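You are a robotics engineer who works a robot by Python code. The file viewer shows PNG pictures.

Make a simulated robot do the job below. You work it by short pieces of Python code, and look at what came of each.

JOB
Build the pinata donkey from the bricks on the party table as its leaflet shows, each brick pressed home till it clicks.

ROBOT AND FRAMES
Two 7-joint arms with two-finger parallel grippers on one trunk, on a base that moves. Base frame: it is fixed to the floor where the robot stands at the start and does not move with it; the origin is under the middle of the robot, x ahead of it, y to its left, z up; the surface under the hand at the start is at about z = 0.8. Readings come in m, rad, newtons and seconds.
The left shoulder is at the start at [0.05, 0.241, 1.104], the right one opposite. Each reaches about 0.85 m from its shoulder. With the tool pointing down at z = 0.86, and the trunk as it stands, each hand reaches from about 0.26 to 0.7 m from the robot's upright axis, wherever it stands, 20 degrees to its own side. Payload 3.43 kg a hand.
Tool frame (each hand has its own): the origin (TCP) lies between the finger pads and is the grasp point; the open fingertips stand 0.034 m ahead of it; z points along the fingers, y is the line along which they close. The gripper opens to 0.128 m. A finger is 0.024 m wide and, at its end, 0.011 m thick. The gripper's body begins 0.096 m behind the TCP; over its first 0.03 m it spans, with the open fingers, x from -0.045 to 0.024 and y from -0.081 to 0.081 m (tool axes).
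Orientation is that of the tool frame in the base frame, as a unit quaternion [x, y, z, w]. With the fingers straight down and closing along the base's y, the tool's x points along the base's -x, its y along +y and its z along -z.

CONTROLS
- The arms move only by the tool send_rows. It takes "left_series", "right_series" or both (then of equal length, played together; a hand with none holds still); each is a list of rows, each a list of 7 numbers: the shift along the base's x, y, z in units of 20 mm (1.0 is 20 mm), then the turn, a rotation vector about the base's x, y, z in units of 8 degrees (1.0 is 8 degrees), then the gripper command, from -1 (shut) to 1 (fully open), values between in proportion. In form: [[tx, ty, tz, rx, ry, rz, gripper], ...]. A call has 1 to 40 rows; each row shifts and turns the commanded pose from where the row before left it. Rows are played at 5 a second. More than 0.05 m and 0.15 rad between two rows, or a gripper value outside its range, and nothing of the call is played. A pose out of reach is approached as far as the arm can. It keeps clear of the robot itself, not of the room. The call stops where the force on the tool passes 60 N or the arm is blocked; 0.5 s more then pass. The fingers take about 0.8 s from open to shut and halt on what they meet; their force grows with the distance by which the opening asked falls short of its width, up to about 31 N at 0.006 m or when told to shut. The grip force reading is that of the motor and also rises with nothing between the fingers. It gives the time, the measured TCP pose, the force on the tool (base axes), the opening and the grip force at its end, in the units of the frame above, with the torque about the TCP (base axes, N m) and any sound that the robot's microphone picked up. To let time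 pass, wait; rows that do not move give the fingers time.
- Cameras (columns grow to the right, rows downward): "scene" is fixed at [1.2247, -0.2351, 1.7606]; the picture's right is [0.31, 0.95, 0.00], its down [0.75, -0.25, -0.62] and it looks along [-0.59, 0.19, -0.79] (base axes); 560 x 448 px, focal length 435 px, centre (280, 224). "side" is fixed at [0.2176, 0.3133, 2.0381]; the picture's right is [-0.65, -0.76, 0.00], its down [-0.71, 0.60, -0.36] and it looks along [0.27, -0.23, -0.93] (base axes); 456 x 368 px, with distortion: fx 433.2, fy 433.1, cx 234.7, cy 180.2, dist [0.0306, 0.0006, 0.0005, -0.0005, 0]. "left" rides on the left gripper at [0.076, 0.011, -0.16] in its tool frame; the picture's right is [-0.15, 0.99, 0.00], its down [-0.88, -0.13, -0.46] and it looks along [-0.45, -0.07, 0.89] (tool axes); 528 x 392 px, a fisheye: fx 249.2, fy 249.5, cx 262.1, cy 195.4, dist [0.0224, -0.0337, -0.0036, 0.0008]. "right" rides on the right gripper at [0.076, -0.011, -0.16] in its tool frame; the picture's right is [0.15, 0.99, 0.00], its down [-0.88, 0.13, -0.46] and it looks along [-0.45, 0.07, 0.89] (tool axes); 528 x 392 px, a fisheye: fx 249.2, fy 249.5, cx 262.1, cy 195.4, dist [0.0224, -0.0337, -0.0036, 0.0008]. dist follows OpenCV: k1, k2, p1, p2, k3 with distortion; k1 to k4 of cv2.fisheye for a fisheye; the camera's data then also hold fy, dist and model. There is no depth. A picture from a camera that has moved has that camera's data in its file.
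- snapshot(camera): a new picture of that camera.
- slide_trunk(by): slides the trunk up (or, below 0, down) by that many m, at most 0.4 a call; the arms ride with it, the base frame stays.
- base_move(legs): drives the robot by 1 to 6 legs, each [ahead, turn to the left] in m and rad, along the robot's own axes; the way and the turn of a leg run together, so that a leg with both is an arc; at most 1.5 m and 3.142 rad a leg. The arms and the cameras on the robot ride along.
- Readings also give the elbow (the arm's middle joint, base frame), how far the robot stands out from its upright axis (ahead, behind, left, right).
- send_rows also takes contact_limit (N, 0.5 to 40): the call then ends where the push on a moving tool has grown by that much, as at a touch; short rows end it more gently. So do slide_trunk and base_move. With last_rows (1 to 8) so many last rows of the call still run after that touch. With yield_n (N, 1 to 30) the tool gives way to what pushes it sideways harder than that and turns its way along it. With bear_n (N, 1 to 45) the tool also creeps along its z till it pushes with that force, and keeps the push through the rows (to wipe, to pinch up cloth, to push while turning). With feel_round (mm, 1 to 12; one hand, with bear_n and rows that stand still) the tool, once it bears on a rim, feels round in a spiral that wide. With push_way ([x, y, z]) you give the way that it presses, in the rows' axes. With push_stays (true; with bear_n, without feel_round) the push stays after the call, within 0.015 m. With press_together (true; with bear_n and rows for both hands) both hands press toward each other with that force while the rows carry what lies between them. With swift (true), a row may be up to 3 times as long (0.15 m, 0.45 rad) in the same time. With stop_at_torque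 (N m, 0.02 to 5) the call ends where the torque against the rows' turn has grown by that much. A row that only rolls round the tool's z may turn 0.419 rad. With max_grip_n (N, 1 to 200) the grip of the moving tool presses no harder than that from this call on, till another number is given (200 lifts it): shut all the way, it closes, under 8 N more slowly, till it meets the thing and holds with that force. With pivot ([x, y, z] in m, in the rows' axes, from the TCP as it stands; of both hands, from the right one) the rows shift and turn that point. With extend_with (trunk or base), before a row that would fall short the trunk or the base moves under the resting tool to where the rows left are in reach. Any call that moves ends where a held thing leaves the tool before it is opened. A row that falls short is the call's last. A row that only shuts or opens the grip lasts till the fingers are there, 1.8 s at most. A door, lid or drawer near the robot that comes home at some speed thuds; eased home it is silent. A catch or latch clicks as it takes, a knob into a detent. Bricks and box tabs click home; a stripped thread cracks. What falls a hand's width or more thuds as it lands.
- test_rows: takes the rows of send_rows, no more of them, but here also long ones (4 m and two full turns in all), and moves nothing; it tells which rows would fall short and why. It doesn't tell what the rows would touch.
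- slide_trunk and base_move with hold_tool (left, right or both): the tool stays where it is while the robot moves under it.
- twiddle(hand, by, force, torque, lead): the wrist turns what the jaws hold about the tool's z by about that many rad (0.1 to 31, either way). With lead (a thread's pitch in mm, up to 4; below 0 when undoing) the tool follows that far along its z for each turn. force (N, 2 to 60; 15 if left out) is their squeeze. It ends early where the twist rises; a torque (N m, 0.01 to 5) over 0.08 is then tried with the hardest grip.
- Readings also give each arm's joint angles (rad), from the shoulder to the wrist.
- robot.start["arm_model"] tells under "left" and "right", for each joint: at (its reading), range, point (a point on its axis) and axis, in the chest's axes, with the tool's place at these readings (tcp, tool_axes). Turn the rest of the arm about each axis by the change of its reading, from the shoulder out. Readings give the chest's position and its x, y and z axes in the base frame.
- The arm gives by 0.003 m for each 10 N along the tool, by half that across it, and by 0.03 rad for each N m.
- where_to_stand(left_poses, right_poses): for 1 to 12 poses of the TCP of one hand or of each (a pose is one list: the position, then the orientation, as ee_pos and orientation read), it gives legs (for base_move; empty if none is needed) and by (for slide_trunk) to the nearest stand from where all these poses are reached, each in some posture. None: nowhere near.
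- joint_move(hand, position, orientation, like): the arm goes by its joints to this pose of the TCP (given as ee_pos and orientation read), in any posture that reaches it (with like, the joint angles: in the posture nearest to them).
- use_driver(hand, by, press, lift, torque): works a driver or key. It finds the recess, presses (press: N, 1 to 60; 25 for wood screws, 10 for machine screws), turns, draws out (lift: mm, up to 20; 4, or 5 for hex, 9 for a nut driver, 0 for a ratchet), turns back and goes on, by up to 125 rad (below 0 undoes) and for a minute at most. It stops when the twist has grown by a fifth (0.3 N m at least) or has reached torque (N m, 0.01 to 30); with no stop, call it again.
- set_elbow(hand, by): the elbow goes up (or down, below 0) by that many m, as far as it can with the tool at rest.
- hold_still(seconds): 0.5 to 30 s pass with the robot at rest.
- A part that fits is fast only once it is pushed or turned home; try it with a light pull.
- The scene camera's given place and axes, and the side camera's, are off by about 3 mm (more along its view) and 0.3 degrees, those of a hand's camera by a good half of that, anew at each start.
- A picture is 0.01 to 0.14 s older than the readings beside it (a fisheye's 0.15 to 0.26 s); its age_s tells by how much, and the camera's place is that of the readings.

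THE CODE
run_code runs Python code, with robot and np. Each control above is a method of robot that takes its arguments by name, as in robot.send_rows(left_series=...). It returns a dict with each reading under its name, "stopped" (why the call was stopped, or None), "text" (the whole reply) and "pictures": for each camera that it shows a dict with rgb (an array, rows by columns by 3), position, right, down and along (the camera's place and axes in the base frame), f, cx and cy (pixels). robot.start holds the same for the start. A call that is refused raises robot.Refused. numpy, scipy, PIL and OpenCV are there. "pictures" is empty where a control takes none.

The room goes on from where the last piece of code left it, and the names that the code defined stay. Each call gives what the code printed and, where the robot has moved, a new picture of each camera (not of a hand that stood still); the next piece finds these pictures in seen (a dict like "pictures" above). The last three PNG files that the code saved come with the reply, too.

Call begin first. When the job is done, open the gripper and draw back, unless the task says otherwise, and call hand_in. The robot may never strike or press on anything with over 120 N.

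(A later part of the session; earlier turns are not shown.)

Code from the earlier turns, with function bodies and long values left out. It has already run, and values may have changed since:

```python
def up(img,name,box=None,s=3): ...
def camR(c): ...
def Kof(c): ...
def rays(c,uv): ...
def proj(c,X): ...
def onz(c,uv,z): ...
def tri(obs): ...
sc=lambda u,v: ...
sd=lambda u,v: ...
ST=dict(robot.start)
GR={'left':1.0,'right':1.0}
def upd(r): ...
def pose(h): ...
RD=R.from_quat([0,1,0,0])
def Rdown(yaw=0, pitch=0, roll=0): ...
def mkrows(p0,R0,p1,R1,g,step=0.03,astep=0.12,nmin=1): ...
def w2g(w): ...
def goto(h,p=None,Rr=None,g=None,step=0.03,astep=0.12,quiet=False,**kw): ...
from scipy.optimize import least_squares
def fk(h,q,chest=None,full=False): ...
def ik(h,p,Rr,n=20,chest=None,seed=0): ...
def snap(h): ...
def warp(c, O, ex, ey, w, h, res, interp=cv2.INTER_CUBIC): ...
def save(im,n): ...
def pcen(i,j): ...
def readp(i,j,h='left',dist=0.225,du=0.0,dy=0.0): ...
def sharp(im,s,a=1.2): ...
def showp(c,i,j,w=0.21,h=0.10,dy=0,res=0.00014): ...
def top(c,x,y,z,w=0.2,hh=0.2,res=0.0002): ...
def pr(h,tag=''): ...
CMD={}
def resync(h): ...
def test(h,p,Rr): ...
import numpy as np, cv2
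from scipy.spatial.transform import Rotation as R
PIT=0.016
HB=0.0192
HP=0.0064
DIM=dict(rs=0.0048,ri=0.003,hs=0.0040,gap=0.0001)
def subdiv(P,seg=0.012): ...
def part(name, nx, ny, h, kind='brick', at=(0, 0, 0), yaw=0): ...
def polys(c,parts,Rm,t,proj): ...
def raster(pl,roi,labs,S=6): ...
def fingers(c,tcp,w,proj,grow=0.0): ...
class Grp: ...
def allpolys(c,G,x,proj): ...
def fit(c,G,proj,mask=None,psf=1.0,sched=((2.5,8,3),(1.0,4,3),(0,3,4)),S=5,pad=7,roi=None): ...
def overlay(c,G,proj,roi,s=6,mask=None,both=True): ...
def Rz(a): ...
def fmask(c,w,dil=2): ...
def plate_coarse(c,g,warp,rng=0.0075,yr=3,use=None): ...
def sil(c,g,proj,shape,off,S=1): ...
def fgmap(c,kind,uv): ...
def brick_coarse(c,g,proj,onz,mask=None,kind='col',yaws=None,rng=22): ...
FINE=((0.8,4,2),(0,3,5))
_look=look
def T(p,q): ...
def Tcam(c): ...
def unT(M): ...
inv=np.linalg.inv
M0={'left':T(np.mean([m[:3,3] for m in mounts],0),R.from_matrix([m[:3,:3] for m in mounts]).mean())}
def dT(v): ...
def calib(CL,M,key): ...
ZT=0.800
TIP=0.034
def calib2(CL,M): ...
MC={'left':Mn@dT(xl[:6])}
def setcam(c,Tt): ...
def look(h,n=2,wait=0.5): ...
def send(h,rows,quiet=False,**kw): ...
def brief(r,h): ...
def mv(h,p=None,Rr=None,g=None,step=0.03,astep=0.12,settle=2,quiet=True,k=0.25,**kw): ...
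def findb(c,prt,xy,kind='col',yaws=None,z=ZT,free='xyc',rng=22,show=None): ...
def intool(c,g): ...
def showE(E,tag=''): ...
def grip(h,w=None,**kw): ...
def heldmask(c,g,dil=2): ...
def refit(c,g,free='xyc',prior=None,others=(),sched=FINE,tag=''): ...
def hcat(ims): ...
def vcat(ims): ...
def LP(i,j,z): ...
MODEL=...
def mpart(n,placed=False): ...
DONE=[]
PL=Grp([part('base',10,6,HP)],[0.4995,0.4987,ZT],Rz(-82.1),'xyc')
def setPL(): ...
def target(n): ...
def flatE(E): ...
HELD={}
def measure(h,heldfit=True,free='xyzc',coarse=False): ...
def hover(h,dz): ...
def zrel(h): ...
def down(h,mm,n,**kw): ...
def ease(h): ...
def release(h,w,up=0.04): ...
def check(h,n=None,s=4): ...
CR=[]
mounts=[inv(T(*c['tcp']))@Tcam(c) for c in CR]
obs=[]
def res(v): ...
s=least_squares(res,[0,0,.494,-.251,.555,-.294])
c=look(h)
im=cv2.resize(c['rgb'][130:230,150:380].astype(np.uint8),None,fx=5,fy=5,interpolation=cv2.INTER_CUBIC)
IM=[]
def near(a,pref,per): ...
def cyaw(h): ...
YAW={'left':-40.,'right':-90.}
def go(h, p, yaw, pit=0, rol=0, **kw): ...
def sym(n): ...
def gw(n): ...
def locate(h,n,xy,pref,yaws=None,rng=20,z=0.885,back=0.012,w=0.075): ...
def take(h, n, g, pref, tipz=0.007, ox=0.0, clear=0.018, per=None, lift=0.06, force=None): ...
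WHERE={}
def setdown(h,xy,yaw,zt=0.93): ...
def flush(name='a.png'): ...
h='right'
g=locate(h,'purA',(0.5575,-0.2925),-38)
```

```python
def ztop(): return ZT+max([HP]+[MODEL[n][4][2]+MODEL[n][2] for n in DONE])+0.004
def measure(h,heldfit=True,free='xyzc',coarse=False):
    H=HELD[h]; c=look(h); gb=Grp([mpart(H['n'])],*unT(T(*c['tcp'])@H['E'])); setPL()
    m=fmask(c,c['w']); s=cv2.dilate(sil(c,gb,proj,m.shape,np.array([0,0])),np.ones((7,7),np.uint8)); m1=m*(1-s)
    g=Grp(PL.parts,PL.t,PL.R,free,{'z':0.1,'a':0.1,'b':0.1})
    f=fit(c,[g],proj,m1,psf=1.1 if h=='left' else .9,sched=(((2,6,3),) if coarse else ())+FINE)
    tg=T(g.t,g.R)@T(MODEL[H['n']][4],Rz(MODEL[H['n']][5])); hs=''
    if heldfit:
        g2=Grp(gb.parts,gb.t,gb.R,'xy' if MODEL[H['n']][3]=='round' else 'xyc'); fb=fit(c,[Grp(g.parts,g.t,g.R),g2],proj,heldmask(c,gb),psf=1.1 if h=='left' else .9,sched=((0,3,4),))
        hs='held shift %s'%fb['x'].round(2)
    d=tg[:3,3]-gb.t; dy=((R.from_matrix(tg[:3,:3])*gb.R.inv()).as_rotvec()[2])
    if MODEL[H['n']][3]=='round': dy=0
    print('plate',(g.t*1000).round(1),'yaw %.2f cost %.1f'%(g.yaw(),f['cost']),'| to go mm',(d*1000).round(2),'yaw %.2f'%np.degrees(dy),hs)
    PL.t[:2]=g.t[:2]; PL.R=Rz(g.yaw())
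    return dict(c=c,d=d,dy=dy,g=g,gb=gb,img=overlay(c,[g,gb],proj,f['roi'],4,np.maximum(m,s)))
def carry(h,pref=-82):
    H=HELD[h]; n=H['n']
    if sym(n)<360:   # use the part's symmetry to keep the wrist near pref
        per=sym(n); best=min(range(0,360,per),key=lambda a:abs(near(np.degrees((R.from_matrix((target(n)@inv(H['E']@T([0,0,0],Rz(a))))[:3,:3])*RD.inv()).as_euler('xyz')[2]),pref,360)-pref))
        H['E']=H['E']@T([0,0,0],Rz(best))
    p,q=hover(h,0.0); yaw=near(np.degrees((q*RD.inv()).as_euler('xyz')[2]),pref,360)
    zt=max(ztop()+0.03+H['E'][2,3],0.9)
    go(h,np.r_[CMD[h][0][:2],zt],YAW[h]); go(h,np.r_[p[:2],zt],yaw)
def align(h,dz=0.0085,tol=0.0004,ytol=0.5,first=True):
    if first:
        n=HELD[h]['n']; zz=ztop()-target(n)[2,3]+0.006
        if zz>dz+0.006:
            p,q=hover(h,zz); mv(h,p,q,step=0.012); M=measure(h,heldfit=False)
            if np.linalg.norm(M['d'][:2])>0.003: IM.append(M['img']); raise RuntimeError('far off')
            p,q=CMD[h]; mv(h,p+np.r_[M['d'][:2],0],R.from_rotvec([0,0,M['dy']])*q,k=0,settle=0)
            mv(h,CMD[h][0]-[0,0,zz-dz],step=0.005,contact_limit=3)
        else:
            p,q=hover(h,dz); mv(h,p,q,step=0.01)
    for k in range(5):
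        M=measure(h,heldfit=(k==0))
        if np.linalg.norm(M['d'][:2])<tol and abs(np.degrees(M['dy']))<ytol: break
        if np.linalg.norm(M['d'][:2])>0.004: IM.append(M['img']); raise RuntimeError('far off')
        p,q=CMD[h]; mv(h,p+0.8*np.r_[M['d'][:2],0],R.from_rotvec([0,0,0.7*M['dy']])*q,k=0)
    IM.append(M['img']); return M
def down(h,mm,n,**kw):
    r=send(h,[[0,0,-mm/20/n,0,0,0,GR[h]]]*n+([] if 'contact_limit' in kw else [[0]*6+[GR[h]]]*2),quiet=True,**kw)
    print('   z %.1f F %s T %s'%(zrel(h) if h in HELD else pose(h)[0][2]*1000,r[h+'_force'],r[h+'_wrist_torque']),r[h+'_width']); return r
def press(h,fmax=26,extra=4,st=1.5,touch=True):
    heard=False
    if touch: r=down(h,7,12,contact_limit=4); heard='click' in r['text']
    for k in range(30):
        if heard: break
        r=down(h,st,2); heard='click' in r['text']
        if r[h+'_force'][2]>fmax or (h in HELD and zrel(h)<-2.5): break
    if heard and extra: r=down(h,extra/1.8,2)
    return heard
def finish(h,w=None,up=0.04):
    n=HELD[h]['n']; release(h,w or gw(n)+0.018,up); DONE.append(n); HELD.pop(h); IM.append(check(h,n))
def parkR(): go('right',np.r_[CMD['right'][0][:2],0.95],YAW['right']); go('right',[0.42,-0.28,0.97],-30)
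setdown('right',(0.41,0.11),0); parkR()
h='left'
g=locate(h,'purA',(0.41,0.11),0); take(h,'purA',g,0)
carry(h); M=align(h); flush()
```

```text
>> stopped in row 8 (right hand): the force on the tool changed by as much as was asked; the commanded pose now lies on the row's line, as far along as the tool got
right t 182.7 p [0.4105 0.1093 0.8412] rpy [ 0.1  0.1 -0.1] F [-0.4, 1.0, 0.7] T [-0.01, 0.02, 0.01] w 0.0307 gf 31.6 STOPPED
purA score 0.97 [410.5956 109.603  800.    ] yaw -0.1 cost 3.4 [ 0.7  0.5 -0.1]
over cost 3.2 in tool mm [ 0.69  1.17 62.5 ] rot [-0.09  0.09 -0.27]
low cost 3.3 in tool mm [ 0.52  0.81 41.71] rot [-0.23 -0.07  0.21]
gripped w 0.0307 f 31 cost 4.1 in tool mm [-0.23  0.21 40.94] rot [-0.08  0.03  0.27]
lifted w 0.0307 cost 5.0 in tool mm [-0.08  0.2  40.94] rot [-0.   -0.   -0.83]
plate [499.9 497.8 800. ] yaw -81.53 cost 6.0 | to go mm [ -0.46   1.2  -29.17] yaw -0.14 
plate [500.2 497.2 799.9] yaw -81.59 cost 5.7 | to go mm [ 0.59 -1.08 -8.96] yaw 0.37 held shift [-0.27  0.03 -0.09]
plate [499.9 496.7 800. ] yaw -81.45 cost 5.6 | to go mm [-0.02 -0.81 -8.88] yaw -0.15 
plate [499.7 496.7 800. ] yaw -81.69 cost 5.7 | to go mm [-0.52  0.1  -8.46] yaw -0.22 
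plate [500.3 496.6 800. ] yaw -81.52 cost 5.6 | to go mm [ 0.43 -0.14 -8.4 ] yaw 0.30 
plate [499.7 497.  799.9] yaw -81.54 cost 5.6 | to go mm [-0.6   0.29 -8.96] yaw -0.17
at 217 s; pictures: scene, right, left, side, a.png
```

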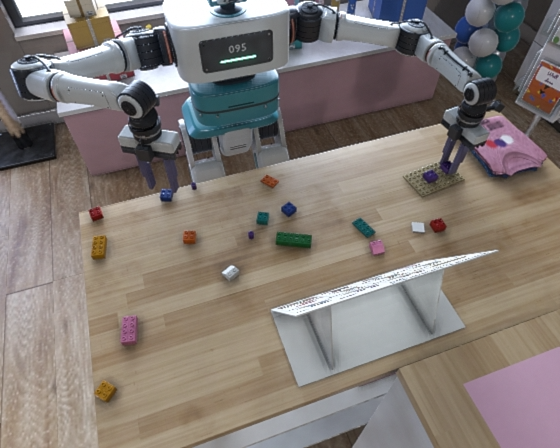

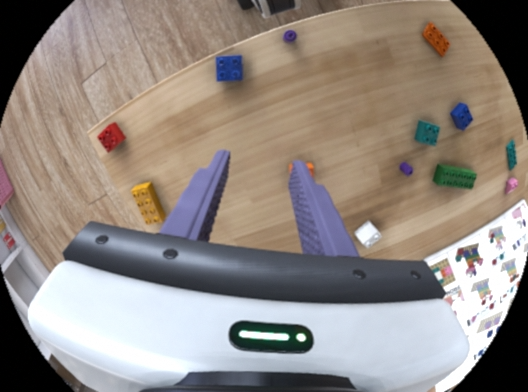

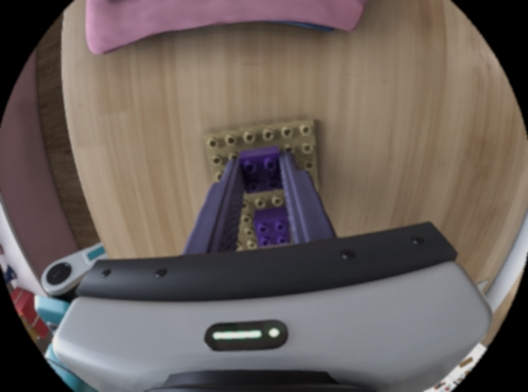

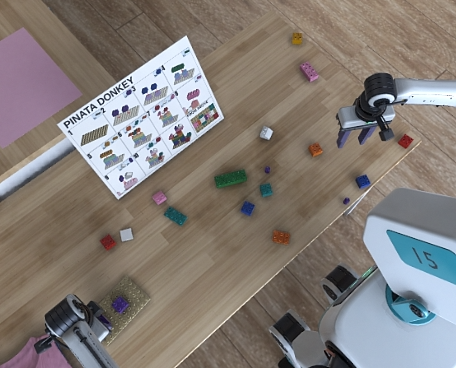

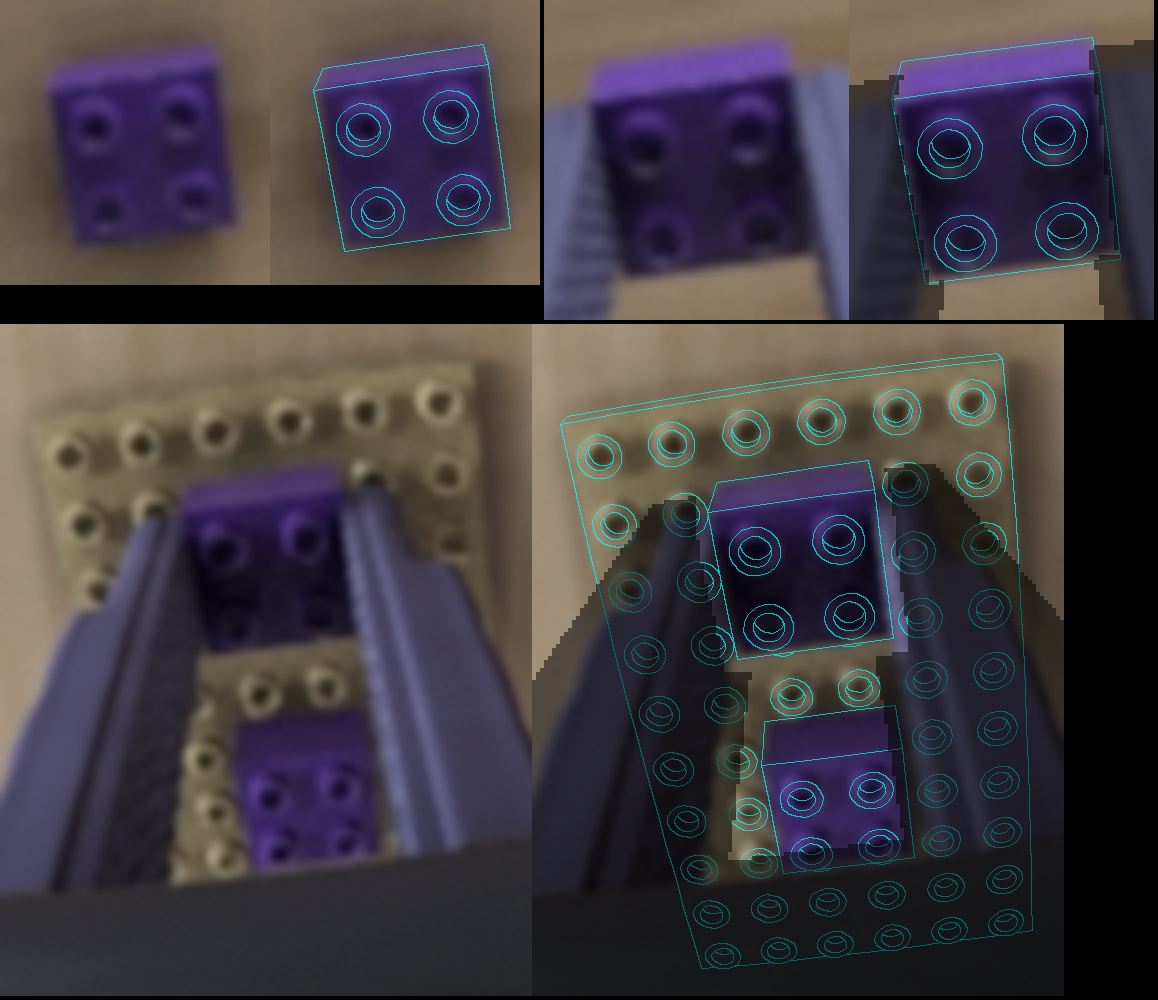

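```python
ok=press(h,fmax=20); print(ok)
if ok: finish(h)
flush()
```

```text
>> stopped in row 12 (left hand): the force on the tool changed by as much as was asked; the commanded pose now lies on the row's line, as far along as the tool got
left t 220.2 p [0.491  0.5448 0.8509] rpy [  0.1  -0.2 -81.4] F [0.4, 0.2, 1.2] T [-0.01, -0.01, -0.02] w 0.0307 gf 30.9 STOPPED
   z 3.6 F [0.4, 0.2, 1.2] T [-0.01, -0.01, -0.02] 0.0307
   z 3.6 F [-1.2, 0.2, 3.9] T [0.06, 0.01, 0.06] 0.0307
   z 3.5 F [-1.1, 0.9, 5.8] T [0.08, 0.01, -0.03] 0.0307
   z 3.5 F [-1.5, 0.5, 10.3] T [0.09, 0.05, 0.0] 0.0307
   z 3.5 F [-2.1, 0.5, 12.1] T [0.05, 0.01, -0.06] 0.0307
   z 3.5 F [-3.7, 0.4, 16.1] T [0.08, 0.04, -0.05] 0.0307
   z 3.4 F [-3.6, 1.5, 18.3] T [0.11, 0.04, -0.06] 0.0307
   z 3.4 F [-3.3, 1.4, 20.6] T [0.07, 0.07, -0.07] 0.0307
False
at 226 s; pictures: scene, left, side
```

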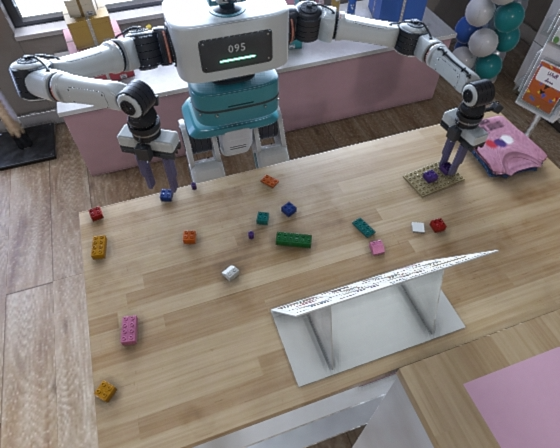

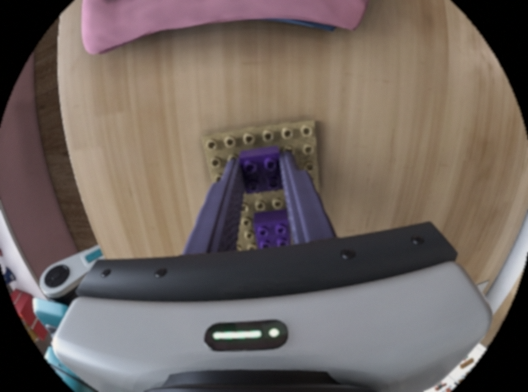

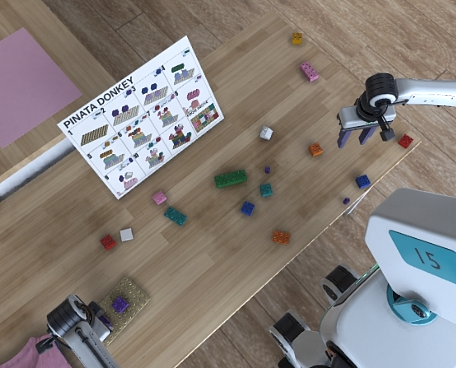

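```python
def look(h,n=2,wait=0.5):
    c=_look(h,n,wait)
    if h in CMD:
        c['cmd']=CMD[h]; c['w']=ST[h+'_width']; c['raw']=Tcam(c); c['meas']=c['tcp']
        if h in MC:
            A=c['raw']@inv(M0[h]); Tt=A.copy(); pm=(A[:3,3]+c['meas'][0])/2
            Tt[:3,3]=0.6*CMD[h][0]+0.4*pm if np.linalg.norm(CMD[h][0]-pm)<0.003 else pm
            setcam(c,Tt)
    return c
M=measure(h); IM.append(M['img'])
ease(h); brief(ST,h); print(CMD[h][0])
M=measure(h); flush()
```

```text
plate [499.5 497.  800. ] yaw -81.53 cost 5.7 | to go mm [ 0.54  0.88 -3.77] yaw -0.14 held shift [-0.22 -0.02 -0.19]
left t 228.7 p [0.4924 0.5434 0.8521] rpy [ -0.   -0.2 -81.4] F [-0.4, -0.9, 0.1] T [-0.02, -0.01, 0.03] w 0.0307 gf 30.5 
[0.4925 0.5446 0.851 ]
plate [499.6 496.5 800. ] yaw -81.34 cost 5.2 | to go mm [-0.24  0.04 -3.64] yaw 0.11 held shift [-0.26 -0.05 -0.1 ]
at 229 s; pictures: scene, side, a.png
```

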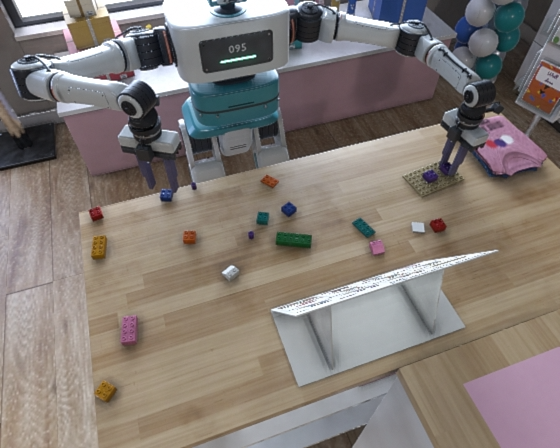

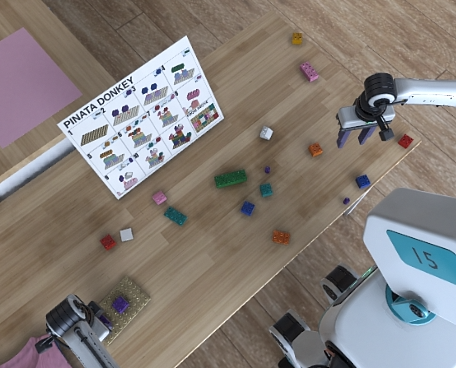

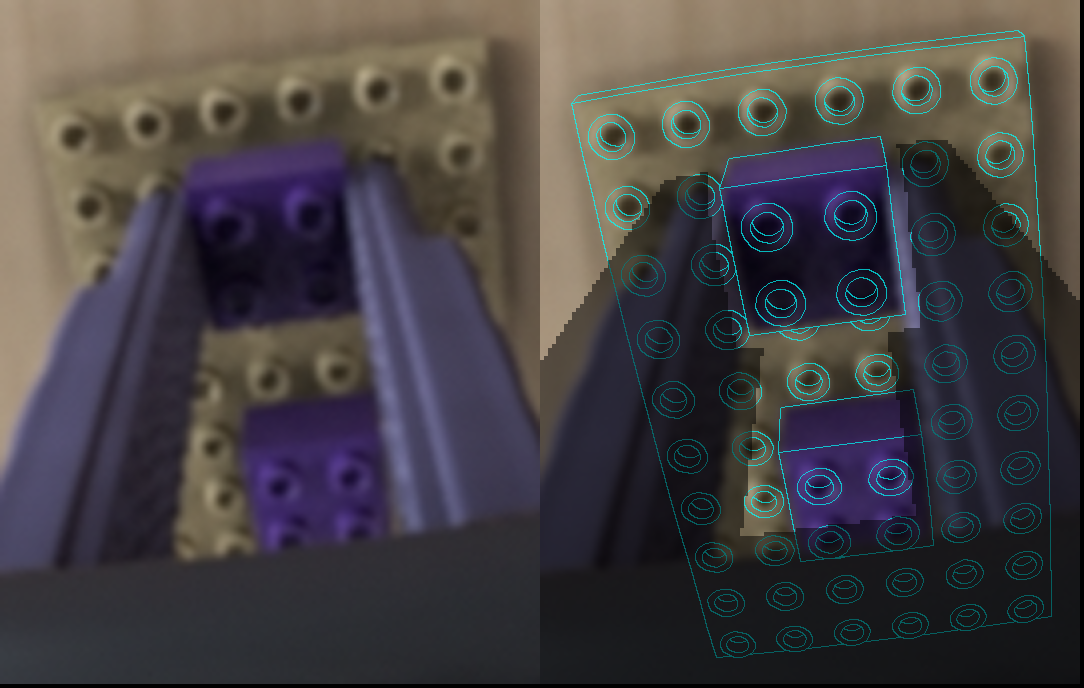

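```python
ok=press(h,fmax=16,touch=False); print(ok)
if ok: finish(h)
else: M=measure(h)
flush()
```

```text
z 4.7 F [0.1, 0.8, 2.1] T [0.04, 0.01, 0.01] 0.0307
   z 4.4 F [-1.5, -0.1, 5.5] T [0.04, 0.03, -0.01] 0.0307
   z 4.3 F [-0.1, 0.4, 7.2] T [0.04, 0.05, 0.0] 0.0307
   z 2.6 F [-1.9, 1.5, 10.6] T [0.02, 0.05, -0.01] 0.0307
   z 0.3 F [-1.5, 0.8, 10.1] T [0.02, 0.07, 0.01] 0.0307
   >> heard: click
   z -0.4 F [-1.4, 1.5, 10.8] T [0.01, 0.06, 0.0] 0.0307
   z -0.4 F [-1.8, 1.7, 16.5] T [0.05, 0.17, 0.04] 0.0307
True
plate [499.8 497.5 799.9] yaw -81.46 cost 6.2
purA off [-0.03 -0.13 -0.16]
at 241 s; pictures: scene, left, side, a.png
```

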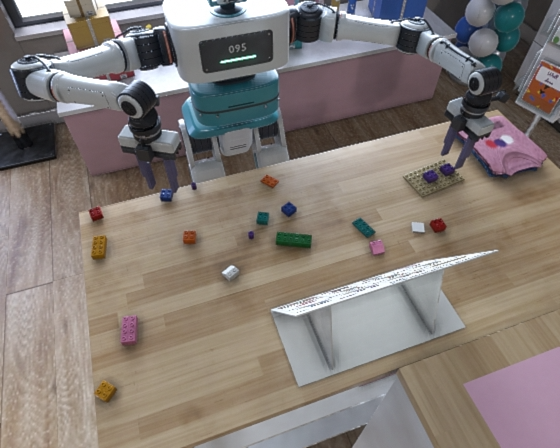

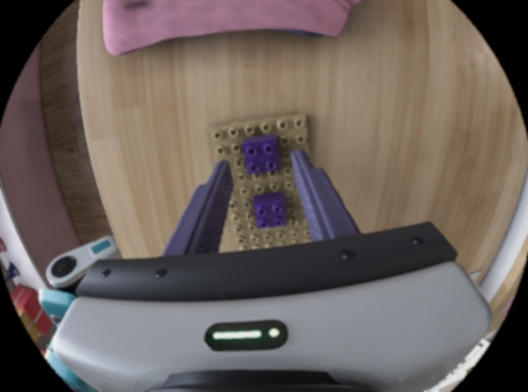

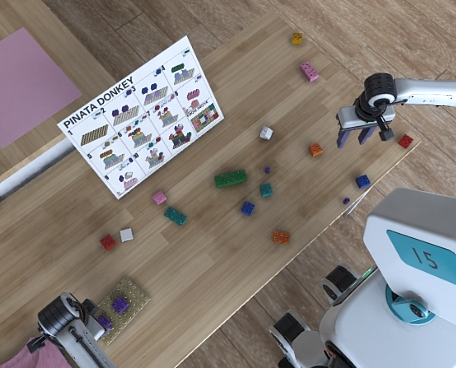

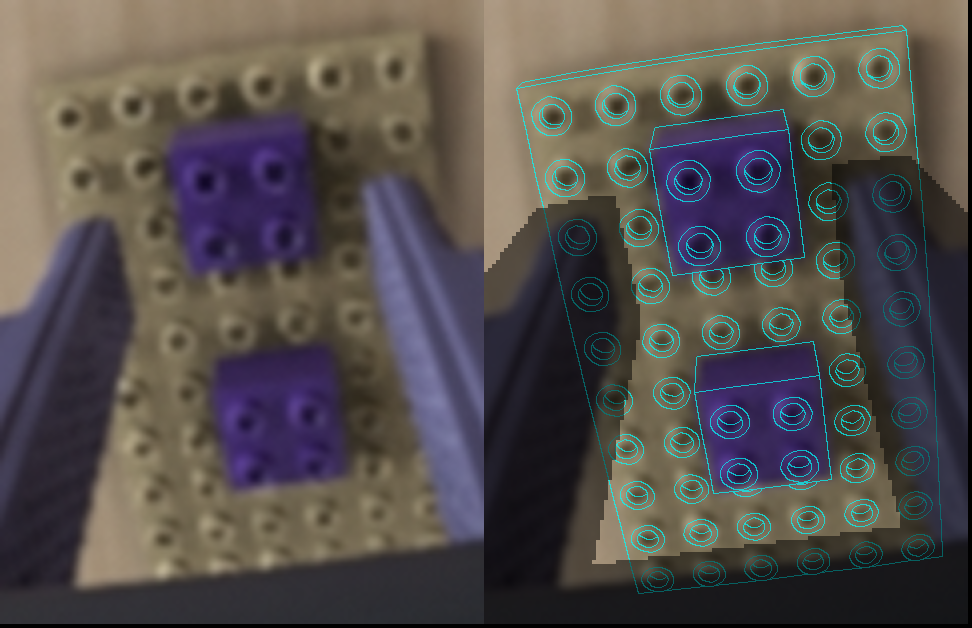

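```python
DIM['hs']=0.0044; DIM['dh']=0.0044
def send(h,rows,quiet=False,**kw):
    r=None
    for i in range(0,len(rows),40):
        rr=[[float(x) for x in row] for row in rows[i:i+40]]
        r=upd(robot.send_rows(**{h+'_series':rr},**kw))
        p0,q0=CMD[h]; p,q=p0,q0
        for row in rr:
            p=p+np.array(row[:3])*0.02; q=R.from_rotvec(np.array(row[3:6])*np.radians(8))*q
        CMD[h]=(p,q); GR[h]=rr[-1][6]
        touch=bool(r['stopped']) and 'changed by as much as was asked' in r['stopped']
        for ln in r['text'].split('\n'):
            if not any(ln.startswith(s) for s in('clock','left_','right_','trunk travel','robot x','stands out','chest','left joints allow','right joints allow')): print('   >>',ln[:34]+' touch' if 'as was asked' in ln else ln[:300])
        if r['stopped'] or 'bear_n' in kw:
            d=p-p0; n=np.linalg.norm(d); pm,qm=pose(h)
            if 'bear_n' not in kw and n>1e-5 and (q*q0.inv()).magnitude()<0.01 and "row's line" in r['stopped']: CMD[h]=(p0+d/n*((pm-p0)@d/n),q0)
            else: CMD[h]=(pm,q if (q*qm.inv()).magnitude()<0.02 else qm)
            if r['stopped']: break
    if not quiet or (r['stopped'] and not touch): brief(r,h)
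    return r
def touch(h,mm=7,lim=3):
    r=send(h,[[0,0,-0.03,0,0,0,GR[h]]]*int(mm/0.6+1),quiet=True,contact_limit=lim); return r
def press(h,fmax=16,extra=4,st=1.5):
    heard=False; log=[]
    for k in range(40):
        r=send(h,[[0,0,-st/40,0,0,0,GR[h]]]*2+[[0]*6+[GR[h]]]*2,quiet=True); heard='click' in r['text']
        z=zrel(h) if h in HELD else (pose(h)[0][2]-TIP)*1000; log.append('%.1f/%.0f'%(z,r[h+'_force'][2]))
        if heard or r[h+'_force'][2]>fmax or (h in HELD and z<-2.5): break
    if heard and extra:
        r=send(h,[[0,0,-extra/1.8/40,0,0,0,GR[h]]]*2+[[0]*6+[GR[h]]]*2,quiet=True); log.append('%.1f/%.0f'%(zrel(h) if h in HELD else (pose(h)[0][2]-TIP)*1000,r[h+'_force'][2]))
    print('   press z/F',' '.join(log),'| F',r[h+'_force'],'T',r[h+'_wrist_torque'])
    return heard
def seat(h,ns=4,tol=0.00055,tries=7,extra=4,fmax=None):
    for k in range(tries):
        r=touch(h,8 if k==0 else 4)
        if 'click' in r['text']: return True
        M=measure(h,heldfit=False); z=zrel(h)
        if np.linalg.norm(M['d'][:2])>0.003 or z>7: IM.append(M['img']); print('odd',z); return False
        if (np.linalg.norm(M['d'][:2])<tol and abs(M['dy'])<0.012) or z<2.0:
            if press(h,fmax or 2.5*ns*1.35+3,extra): return True
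            M=measure(h)
            if zrel(h)<2.2: IM.append(M['img']); print('part way in, no click'); return False
            ease(h); M=measure(h,heldfit=False)
        mv(h,CMD[h][0]+[0,0,0.0019],k=0,settle=0); p,q=CMD[h]
        mv(h,p+0.8*np.r_[M['d'][:2],0],R.from_rotvec([0,0,0.7*M['dy']])*q,k=0,settle=1)
    IM.append(M['img']); return False
def align(h,dz=0.009,show=False):
    n=HELD[h]['n']; zz=ztop()-target(n)[2,3]+0.006
    if zz>dz+0.006:
        p,q=hover(h,zz); mv(h,p,q,step=0.012); M=measure(h,heldfit=False)
        if np.linalg.norm(M['d'][:2])>0.003: IM.append(M['img']); raise RuntimeError('far off')
        p,q=CMD[h]; mv(h,p+0.7*np.r_[M['d'][:2],0],R.from_rotvec([0,0,0.7*M['dy']])*q,k=0,settle=0)
        r=mv(h,CMD[h][0]-[0,0,zz-dz],step=0.005,contact_limit=3)
        if r['stopped']: raise RuntimeError('early touch')
    else:
        p,q=hover(h,dz); mv(h,p,q,step=0.008)
    M=measure(h)
    if np.linalg.norm(M['d'][:2])>0.003: IM.append(M['img']); raise RuntimeError('far off')
    p,q=CMD[h]; mv(h,p+0.7*np.r_[M['d'][:2],0],R.from_rotvec([0,0,0.7*M['dy']])*q,k=0)
    if show: IM.append(M['img'])
def upL():
    go('left',np.r_[CMD['left'][0][:2],max(ztop()+TIP+0.04,0.93)],YAW['left'])
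def build(h,ns=4,pref=-82,**kw):
    carry(h,pref); align(h); ok=seat(h,ns,**kw); print('CLICKED' if ok else 'NOT SEATED',HELD[h]['n'])
    if ok: finish(h); upL()
    return ok
h='left'
try:
    upL(); go(h,[0.47,0.25,0.94],-40)
    g=locate(h,'bluA',(0.485,0.037),-25); take(h,'bluA',g,-25)
    build(h)
finally: flush()
```

```text
bluA score 0.99 [485.666   37.8555 800.    ] yaw 24.8 cost 3.0 [ 0.1  0.1 -1.9]
over cost 4.0 in tool mm [-1.07  0.23 62.41] rot [-0.06  0.06 -0.39]
low cost 4.2 in tool mm [ 0.43 -0.52 41.65] rot [-0.03 -0.1   0.37]
gripped w 0.0302 f 31 cost 4.4 in tool mm [ 0.31 -0.34 41.04] rot [ 0.12 -0.01 -0.4 ]
lifted w 0.0302 cost 5.3 in tool mm [ 0.33 -0.29 41.04] rot [-0.   -0.    0.07]
plate [499.6 497.1 800. ] yaw -81.49 cost 5.6 | to go mm [-0.42 -0.64 -9.53] yaw 0.16 held shift [-0.27  0.13 -0.1 ]
   >> stopped in row 12 (left hand): the touch
plate [500.7 497.5 799.9] yaw -81.45 cost 5.7 | to go mm [ 0.77 -0.25 -4.49] yaw 0.18 
plate [500.5 497.4 799.9] yaw -81.23 cost 6.0 | to go mm [-0.2   0.43 -3.17] yaw -0.14 
   >> heard: click
   press z/F 4.1/4 3.9/8 3.7/8 3.2/12 0.1/10 -0.0/14 | F [-1.1, 0.9, 14.3] T [0.0, 0.1, -0.03]
CLICKED bluA
plate [501.4 497.7 800.2] yaw -81.24 cost 6.2
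bluA off [-0.03 -0.17 -0.  ]
at 284 s; pictures: scene, left, side, a.png
```

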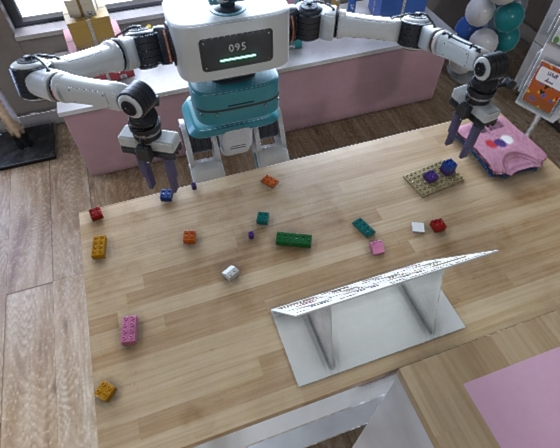

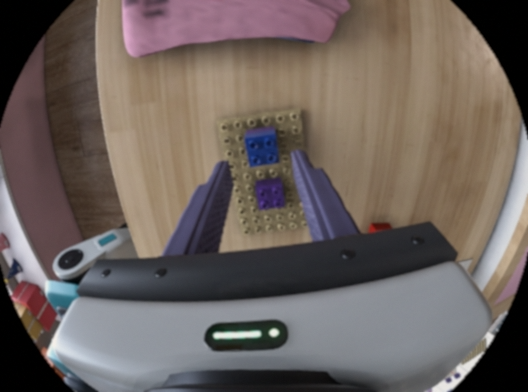

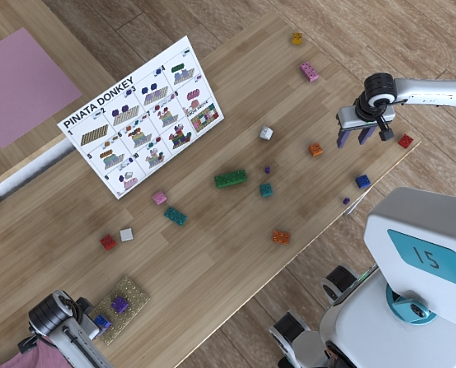

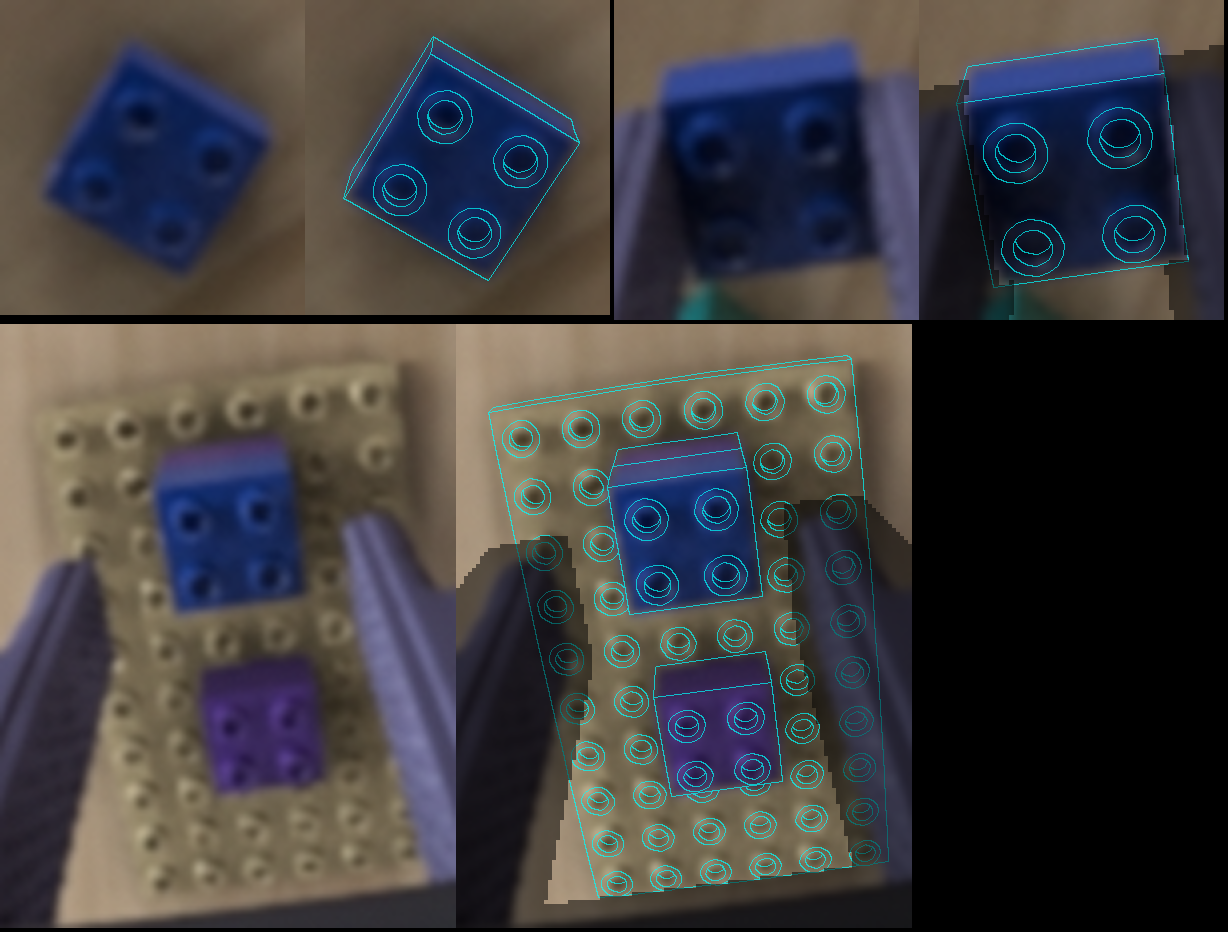

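```python
def relay(n,xy,pref,to=(0.41,0.11),toyaw=0,**kw):
    h='right'; g=locate(h,n,xy,pref); take(h,n,g,pref,**kw); setdown(h,to,toyaw); parkR()
try:
    relay('bluB',(0.326,-0.286),-40)
    h='left'; go(h,[0.47,0.25,0.94],-40)
    g=locate(h,'bluB',(0.41,0.11),0); take(h,'bluB',g,0)
    IM[:]=IM[:1]
    build(h)
finally: flush()
```

```text
bluB score 0.99 [ 326.9548 -285.6926  800.    ] yaw 69.1 cost 8.2 [ 0.5 -0.5  0.1]
over cost 6.0 in tool mm [ 3.23  0.08 62.22] rot [0.22 0.25 0.38]
low cost 7.2 in tool mm [-1.29  0.33 40.94] rot [ 0.11 -0.27 -0.07]
gripped w 0.0305 f 31 cost 6.7 in tool mm [ 0.97  0.22 40.78] rot [ 0.22 -0.28 -0.33]
lifted w 0.0305 cost 7.1 in tool mm [ 1.14  0.17 40.78] rot [ 0.    0.   -0.27]
   >> stopped in row 10 (right hand): th touch
bluB score 0.99 [409.9563 111.6651 800.    ] yaw 89.7 cost 3.9 [ 0.6 -0.4  2.4]
over cost 3.7 in tool mm [-0.11 -0.09 62.62] rot [ 0.01  0.21 -0.45]
low cost 4.1 in tool mm [-0.29 -1.09 40.92] rot [-0.03  0.14  0.69]
gripped w 0.0305 f 31 cost 4.6 in tool mm [-0.64  0.14 41.01] rot [-0.15 -0.37 -0.51]
lifted w 0.0305 cost 5.5 in tool mm [-0.49  0.19 41.01] rot [ 0.   -0.   -0.23]
plate [500.3 497.8 799.9] yaw -81.25 cost 5.4 | to go mm [ -1.44  -0.19 -29.35] yaw -0.12 
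plate [500.9 497.  799.9] yaw -81.23 cost 5.6 | to go mm [ 0.47 -0.85 -9.6 ] yaw -0.13 held shift [-0.34  0.19 -0.56]
   >> stopped in row 13 (left hand): the touch
plate [500.6 498.  799.9] yaw -81.21 cost 5.6 | to go mm [-0.13  1.14 -4.83] yaw -0.09 
   >> stopped in row 7 (left hand): the  touch
plate [500.8 497.9 799.8] yaw -81.57 cost 5.3 | to go mm [-0.08 -0.01 -3.28] yaw -0.09 
   >> heard: click
   press z/F 3.0/2 2.8/5 3.1/9 0.9/7 0.5/10 0.5/12 | F [-1.2, 1.3, 12.2] T [0.08, 0.05, 0.0]
CLICKED bluB
plate [501.3 497.7 799.2] yaw -81.76 cost 5.7
bluB off [0.09 0.24 0.2 ]
at 355 s; pictures: scene, right, left, side, a.png
```

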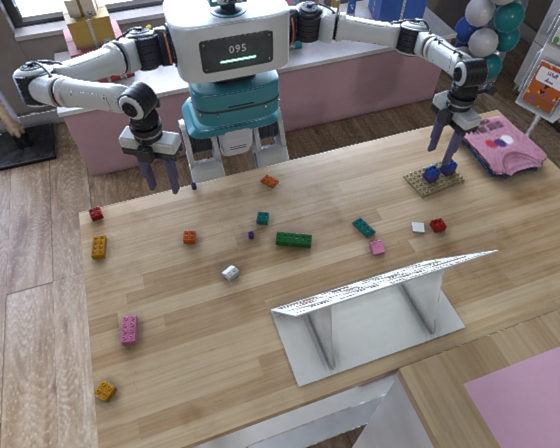

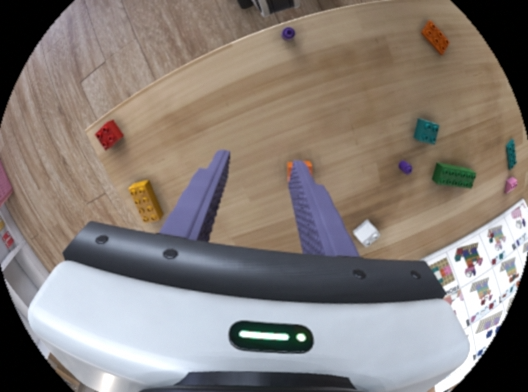

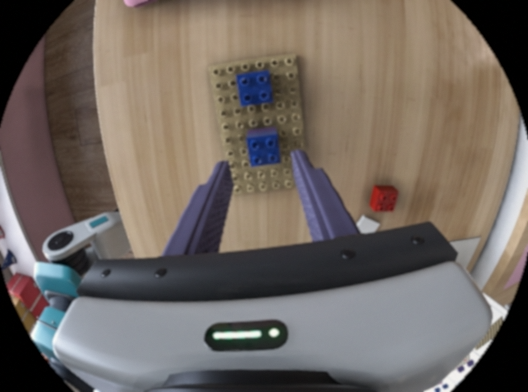

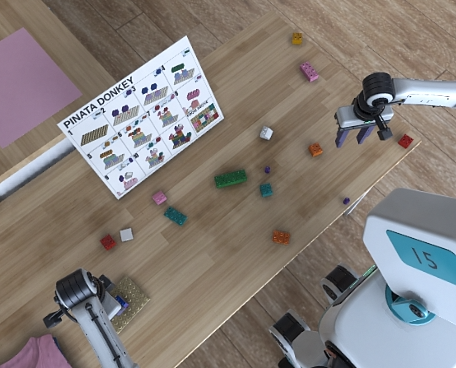

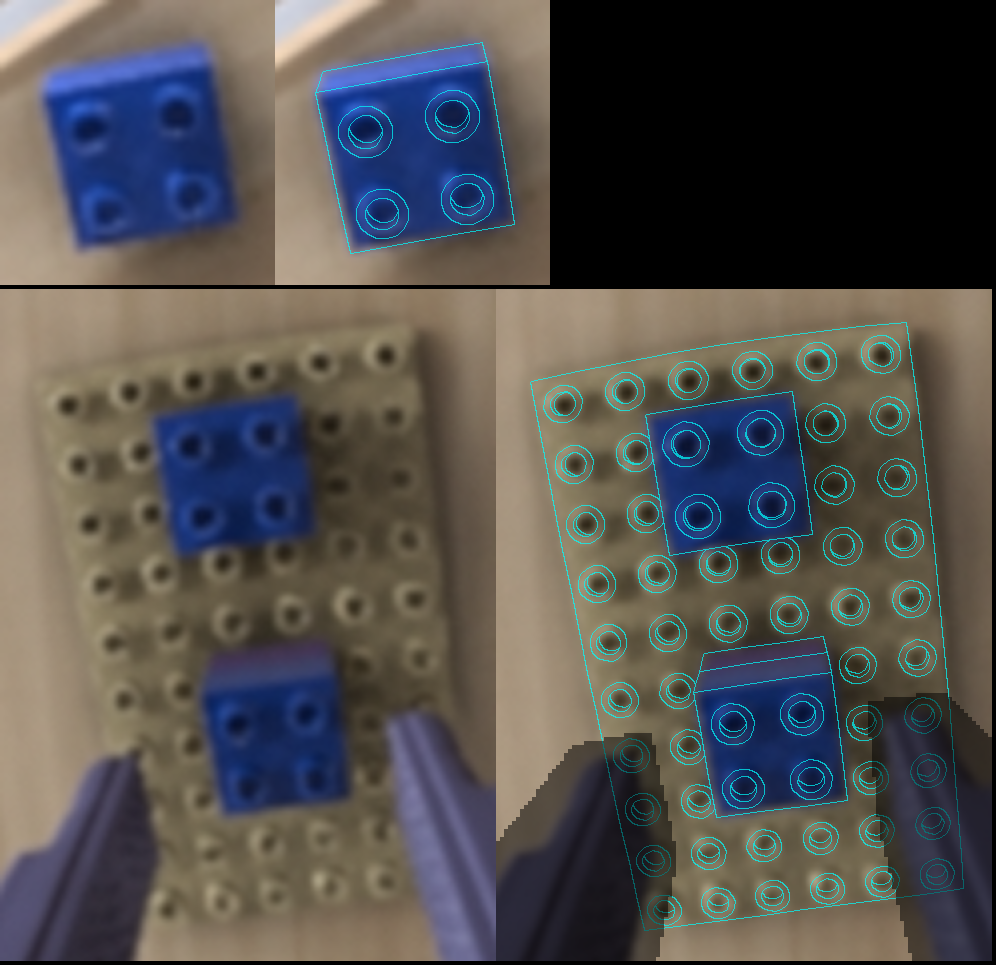

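```python
go('left',[0.5,0.25,0.95],-80)
for nm,p,yw in [('green',[0.592,0.015,0.841],-112),('tealpl',[0.612,0.212,0.836],-60),('pinksl',[0.683,0.217,0.84],-80),('tile',[0.66,0.355,0.836],-80),('red',[0.668,0.412,0.84],-80)]:
    print(nm,end=': '); test('left',p,Rdown(yw))
for nm,p,yw in [('yel24',[0.45,-0.487,0.841],-20),('red',[0.33,-0.487,0.841],-20),('pink24',[0.716,-0.437,0.841],-20),('white',[0.637,-0.174,0.841],-20)]:
    print(nm,end=': '); test('right',p,Rdown(yw))
q=list(Rdown(-40).as_quat())
print(robot.where_to_stand(right_poses=[[0.84,-0.5,0.84]+q,[0.84,-0.5,0.93]+q,[0.716,-0.437,0.84]+q])['text'])
```

```text
green: every row is in reach
tealpl: every row is in reach
pinksl: left hand would fall short: row 6 (row 6: the arm is stretched; short by 0.029 m and 0.0 rad; no clear posture reaches the last pose from here; it does with the base 0.1 m ahead and 0.0 to the left; it does with the tool turned by [0.087, -0.524, 0.0] rad about the base axes; with extend_with the robot looks for a place from which the rows are in reach)
tile: left hand would fall short: row 6 (row 6: the arm is stretched; short by 0.015 m and 0.0 rad; no clear posture reaches the last pose from here; it does with the base 0.1 m ahead and 0.0 to the left; it does with the tool turned by [0.052, -0.262, 0.0] rad about the base axes; with extend_with the robot looks for a place from which the rows are in reach)
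red: left hand would fall short: row 6, 7 (row 6: the arm is stretched; short by 0.004 m and 0.0 rad; no clear posture reaches the last pose from here; it does with the base 0.1 m ahead and 0.0 to the left; it does with the tool turned by [0.436, -0.297, 0.0] rad about the base axes; with extend_with the robot looks for a place from which the rows are in reach)
yel24: every row is in reach
red: every row is in reach
pink24: right hand would fall short: row 7, 8, 9 (row 7: the arm is stretched; short by 0.013 m and 0.0 rad; no clear posture reaches the last pose from here; it does with the base 0.2 m ahead and 0.0 to the left; with extend_with the robot looks for a place from which the rows are in reach)
white: every row is in reach
legs: [[0.0, -1.145], [0.9062, 0.0], [0.0, 2.192]]
by: 0.0
at 357 s; pictures: scene, left, side
```

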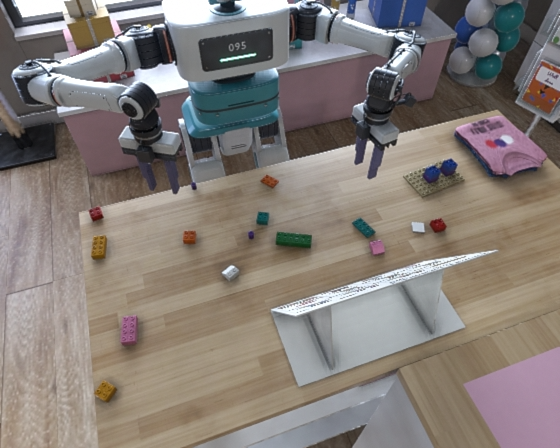

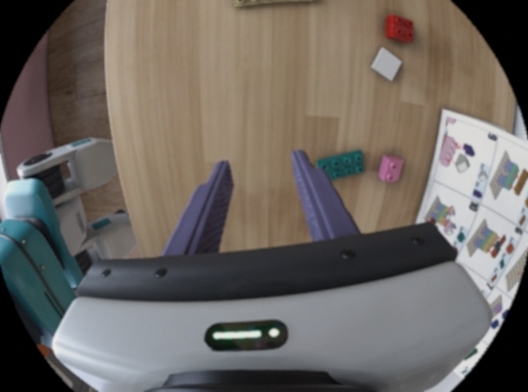

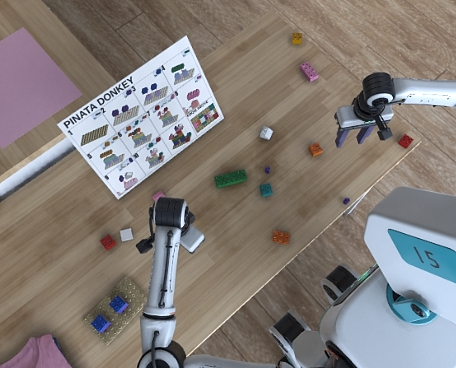

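```python
try:
    h='left'
    g=locate(h,'green',(0.590,0.018),-112); take(h,'green',g,-112)
    build(h,ns=8)
finally: flush()
```

```text
green score 0.91 [592.0349  15.1866 800.    ] yaw 64.9 cost 3.2 [-0.3  0.8 -1. ]
over cost 3.3 in tool mm [ 0.54 -0.41 62.21] rot [-0.03  0.12  0.19]
low cost 3.6 in tool mm [-0.76 -1.2  40.61] rot [0.05 0.16 0.13]
gripped w 0.0305 f 31 cost 3.7 in tool mm [ 0.05  0.14 40.75] rot [-0.08  0.03  0.16]
lifted w 0.0305 cost 4.2 in tool mm [-0.    0.06 40.75] rot [0.   0.   0.24]
plate [499.6 497.5 799.9] yaw -81.60 cost 5.0 | to go mm [-2.82  0.34 -8.64] yaw 0.19 held shift [-0.1  -0.14 -0.09]
   >> stopped in row 12 (left hand): the touch
plate [500.4 497.3 799.9] yaw -81.84 cost 5.2 | to go mm [ 0.73 -0.17 -4.  ] yaw -0.00 
   >> stopped in row 7 (left hand): the  touch
plate [500.  497.8 800. ] yaw -81.84 cost 4.8 | to go mm [-0.18  0.18 -4.16] yaw -0.01 
   >> heard: click
   press z/F 3.0/1 3.5/4 3.4/8 3.4/9 3.2/12 3.1/14 3.0/18 -0.3/17 -0.4/19 -0.5/22 | F [-2.6, -0.2, 21.8] T [-0.01, 0.17, -0.03]
CLICKED green
plate [501.  497.  799.3] yaw -81.92 cost 5.5
green off [-0.   -0.09  0.02]
at 400 s; pictures: scene, left, side, a.png
```

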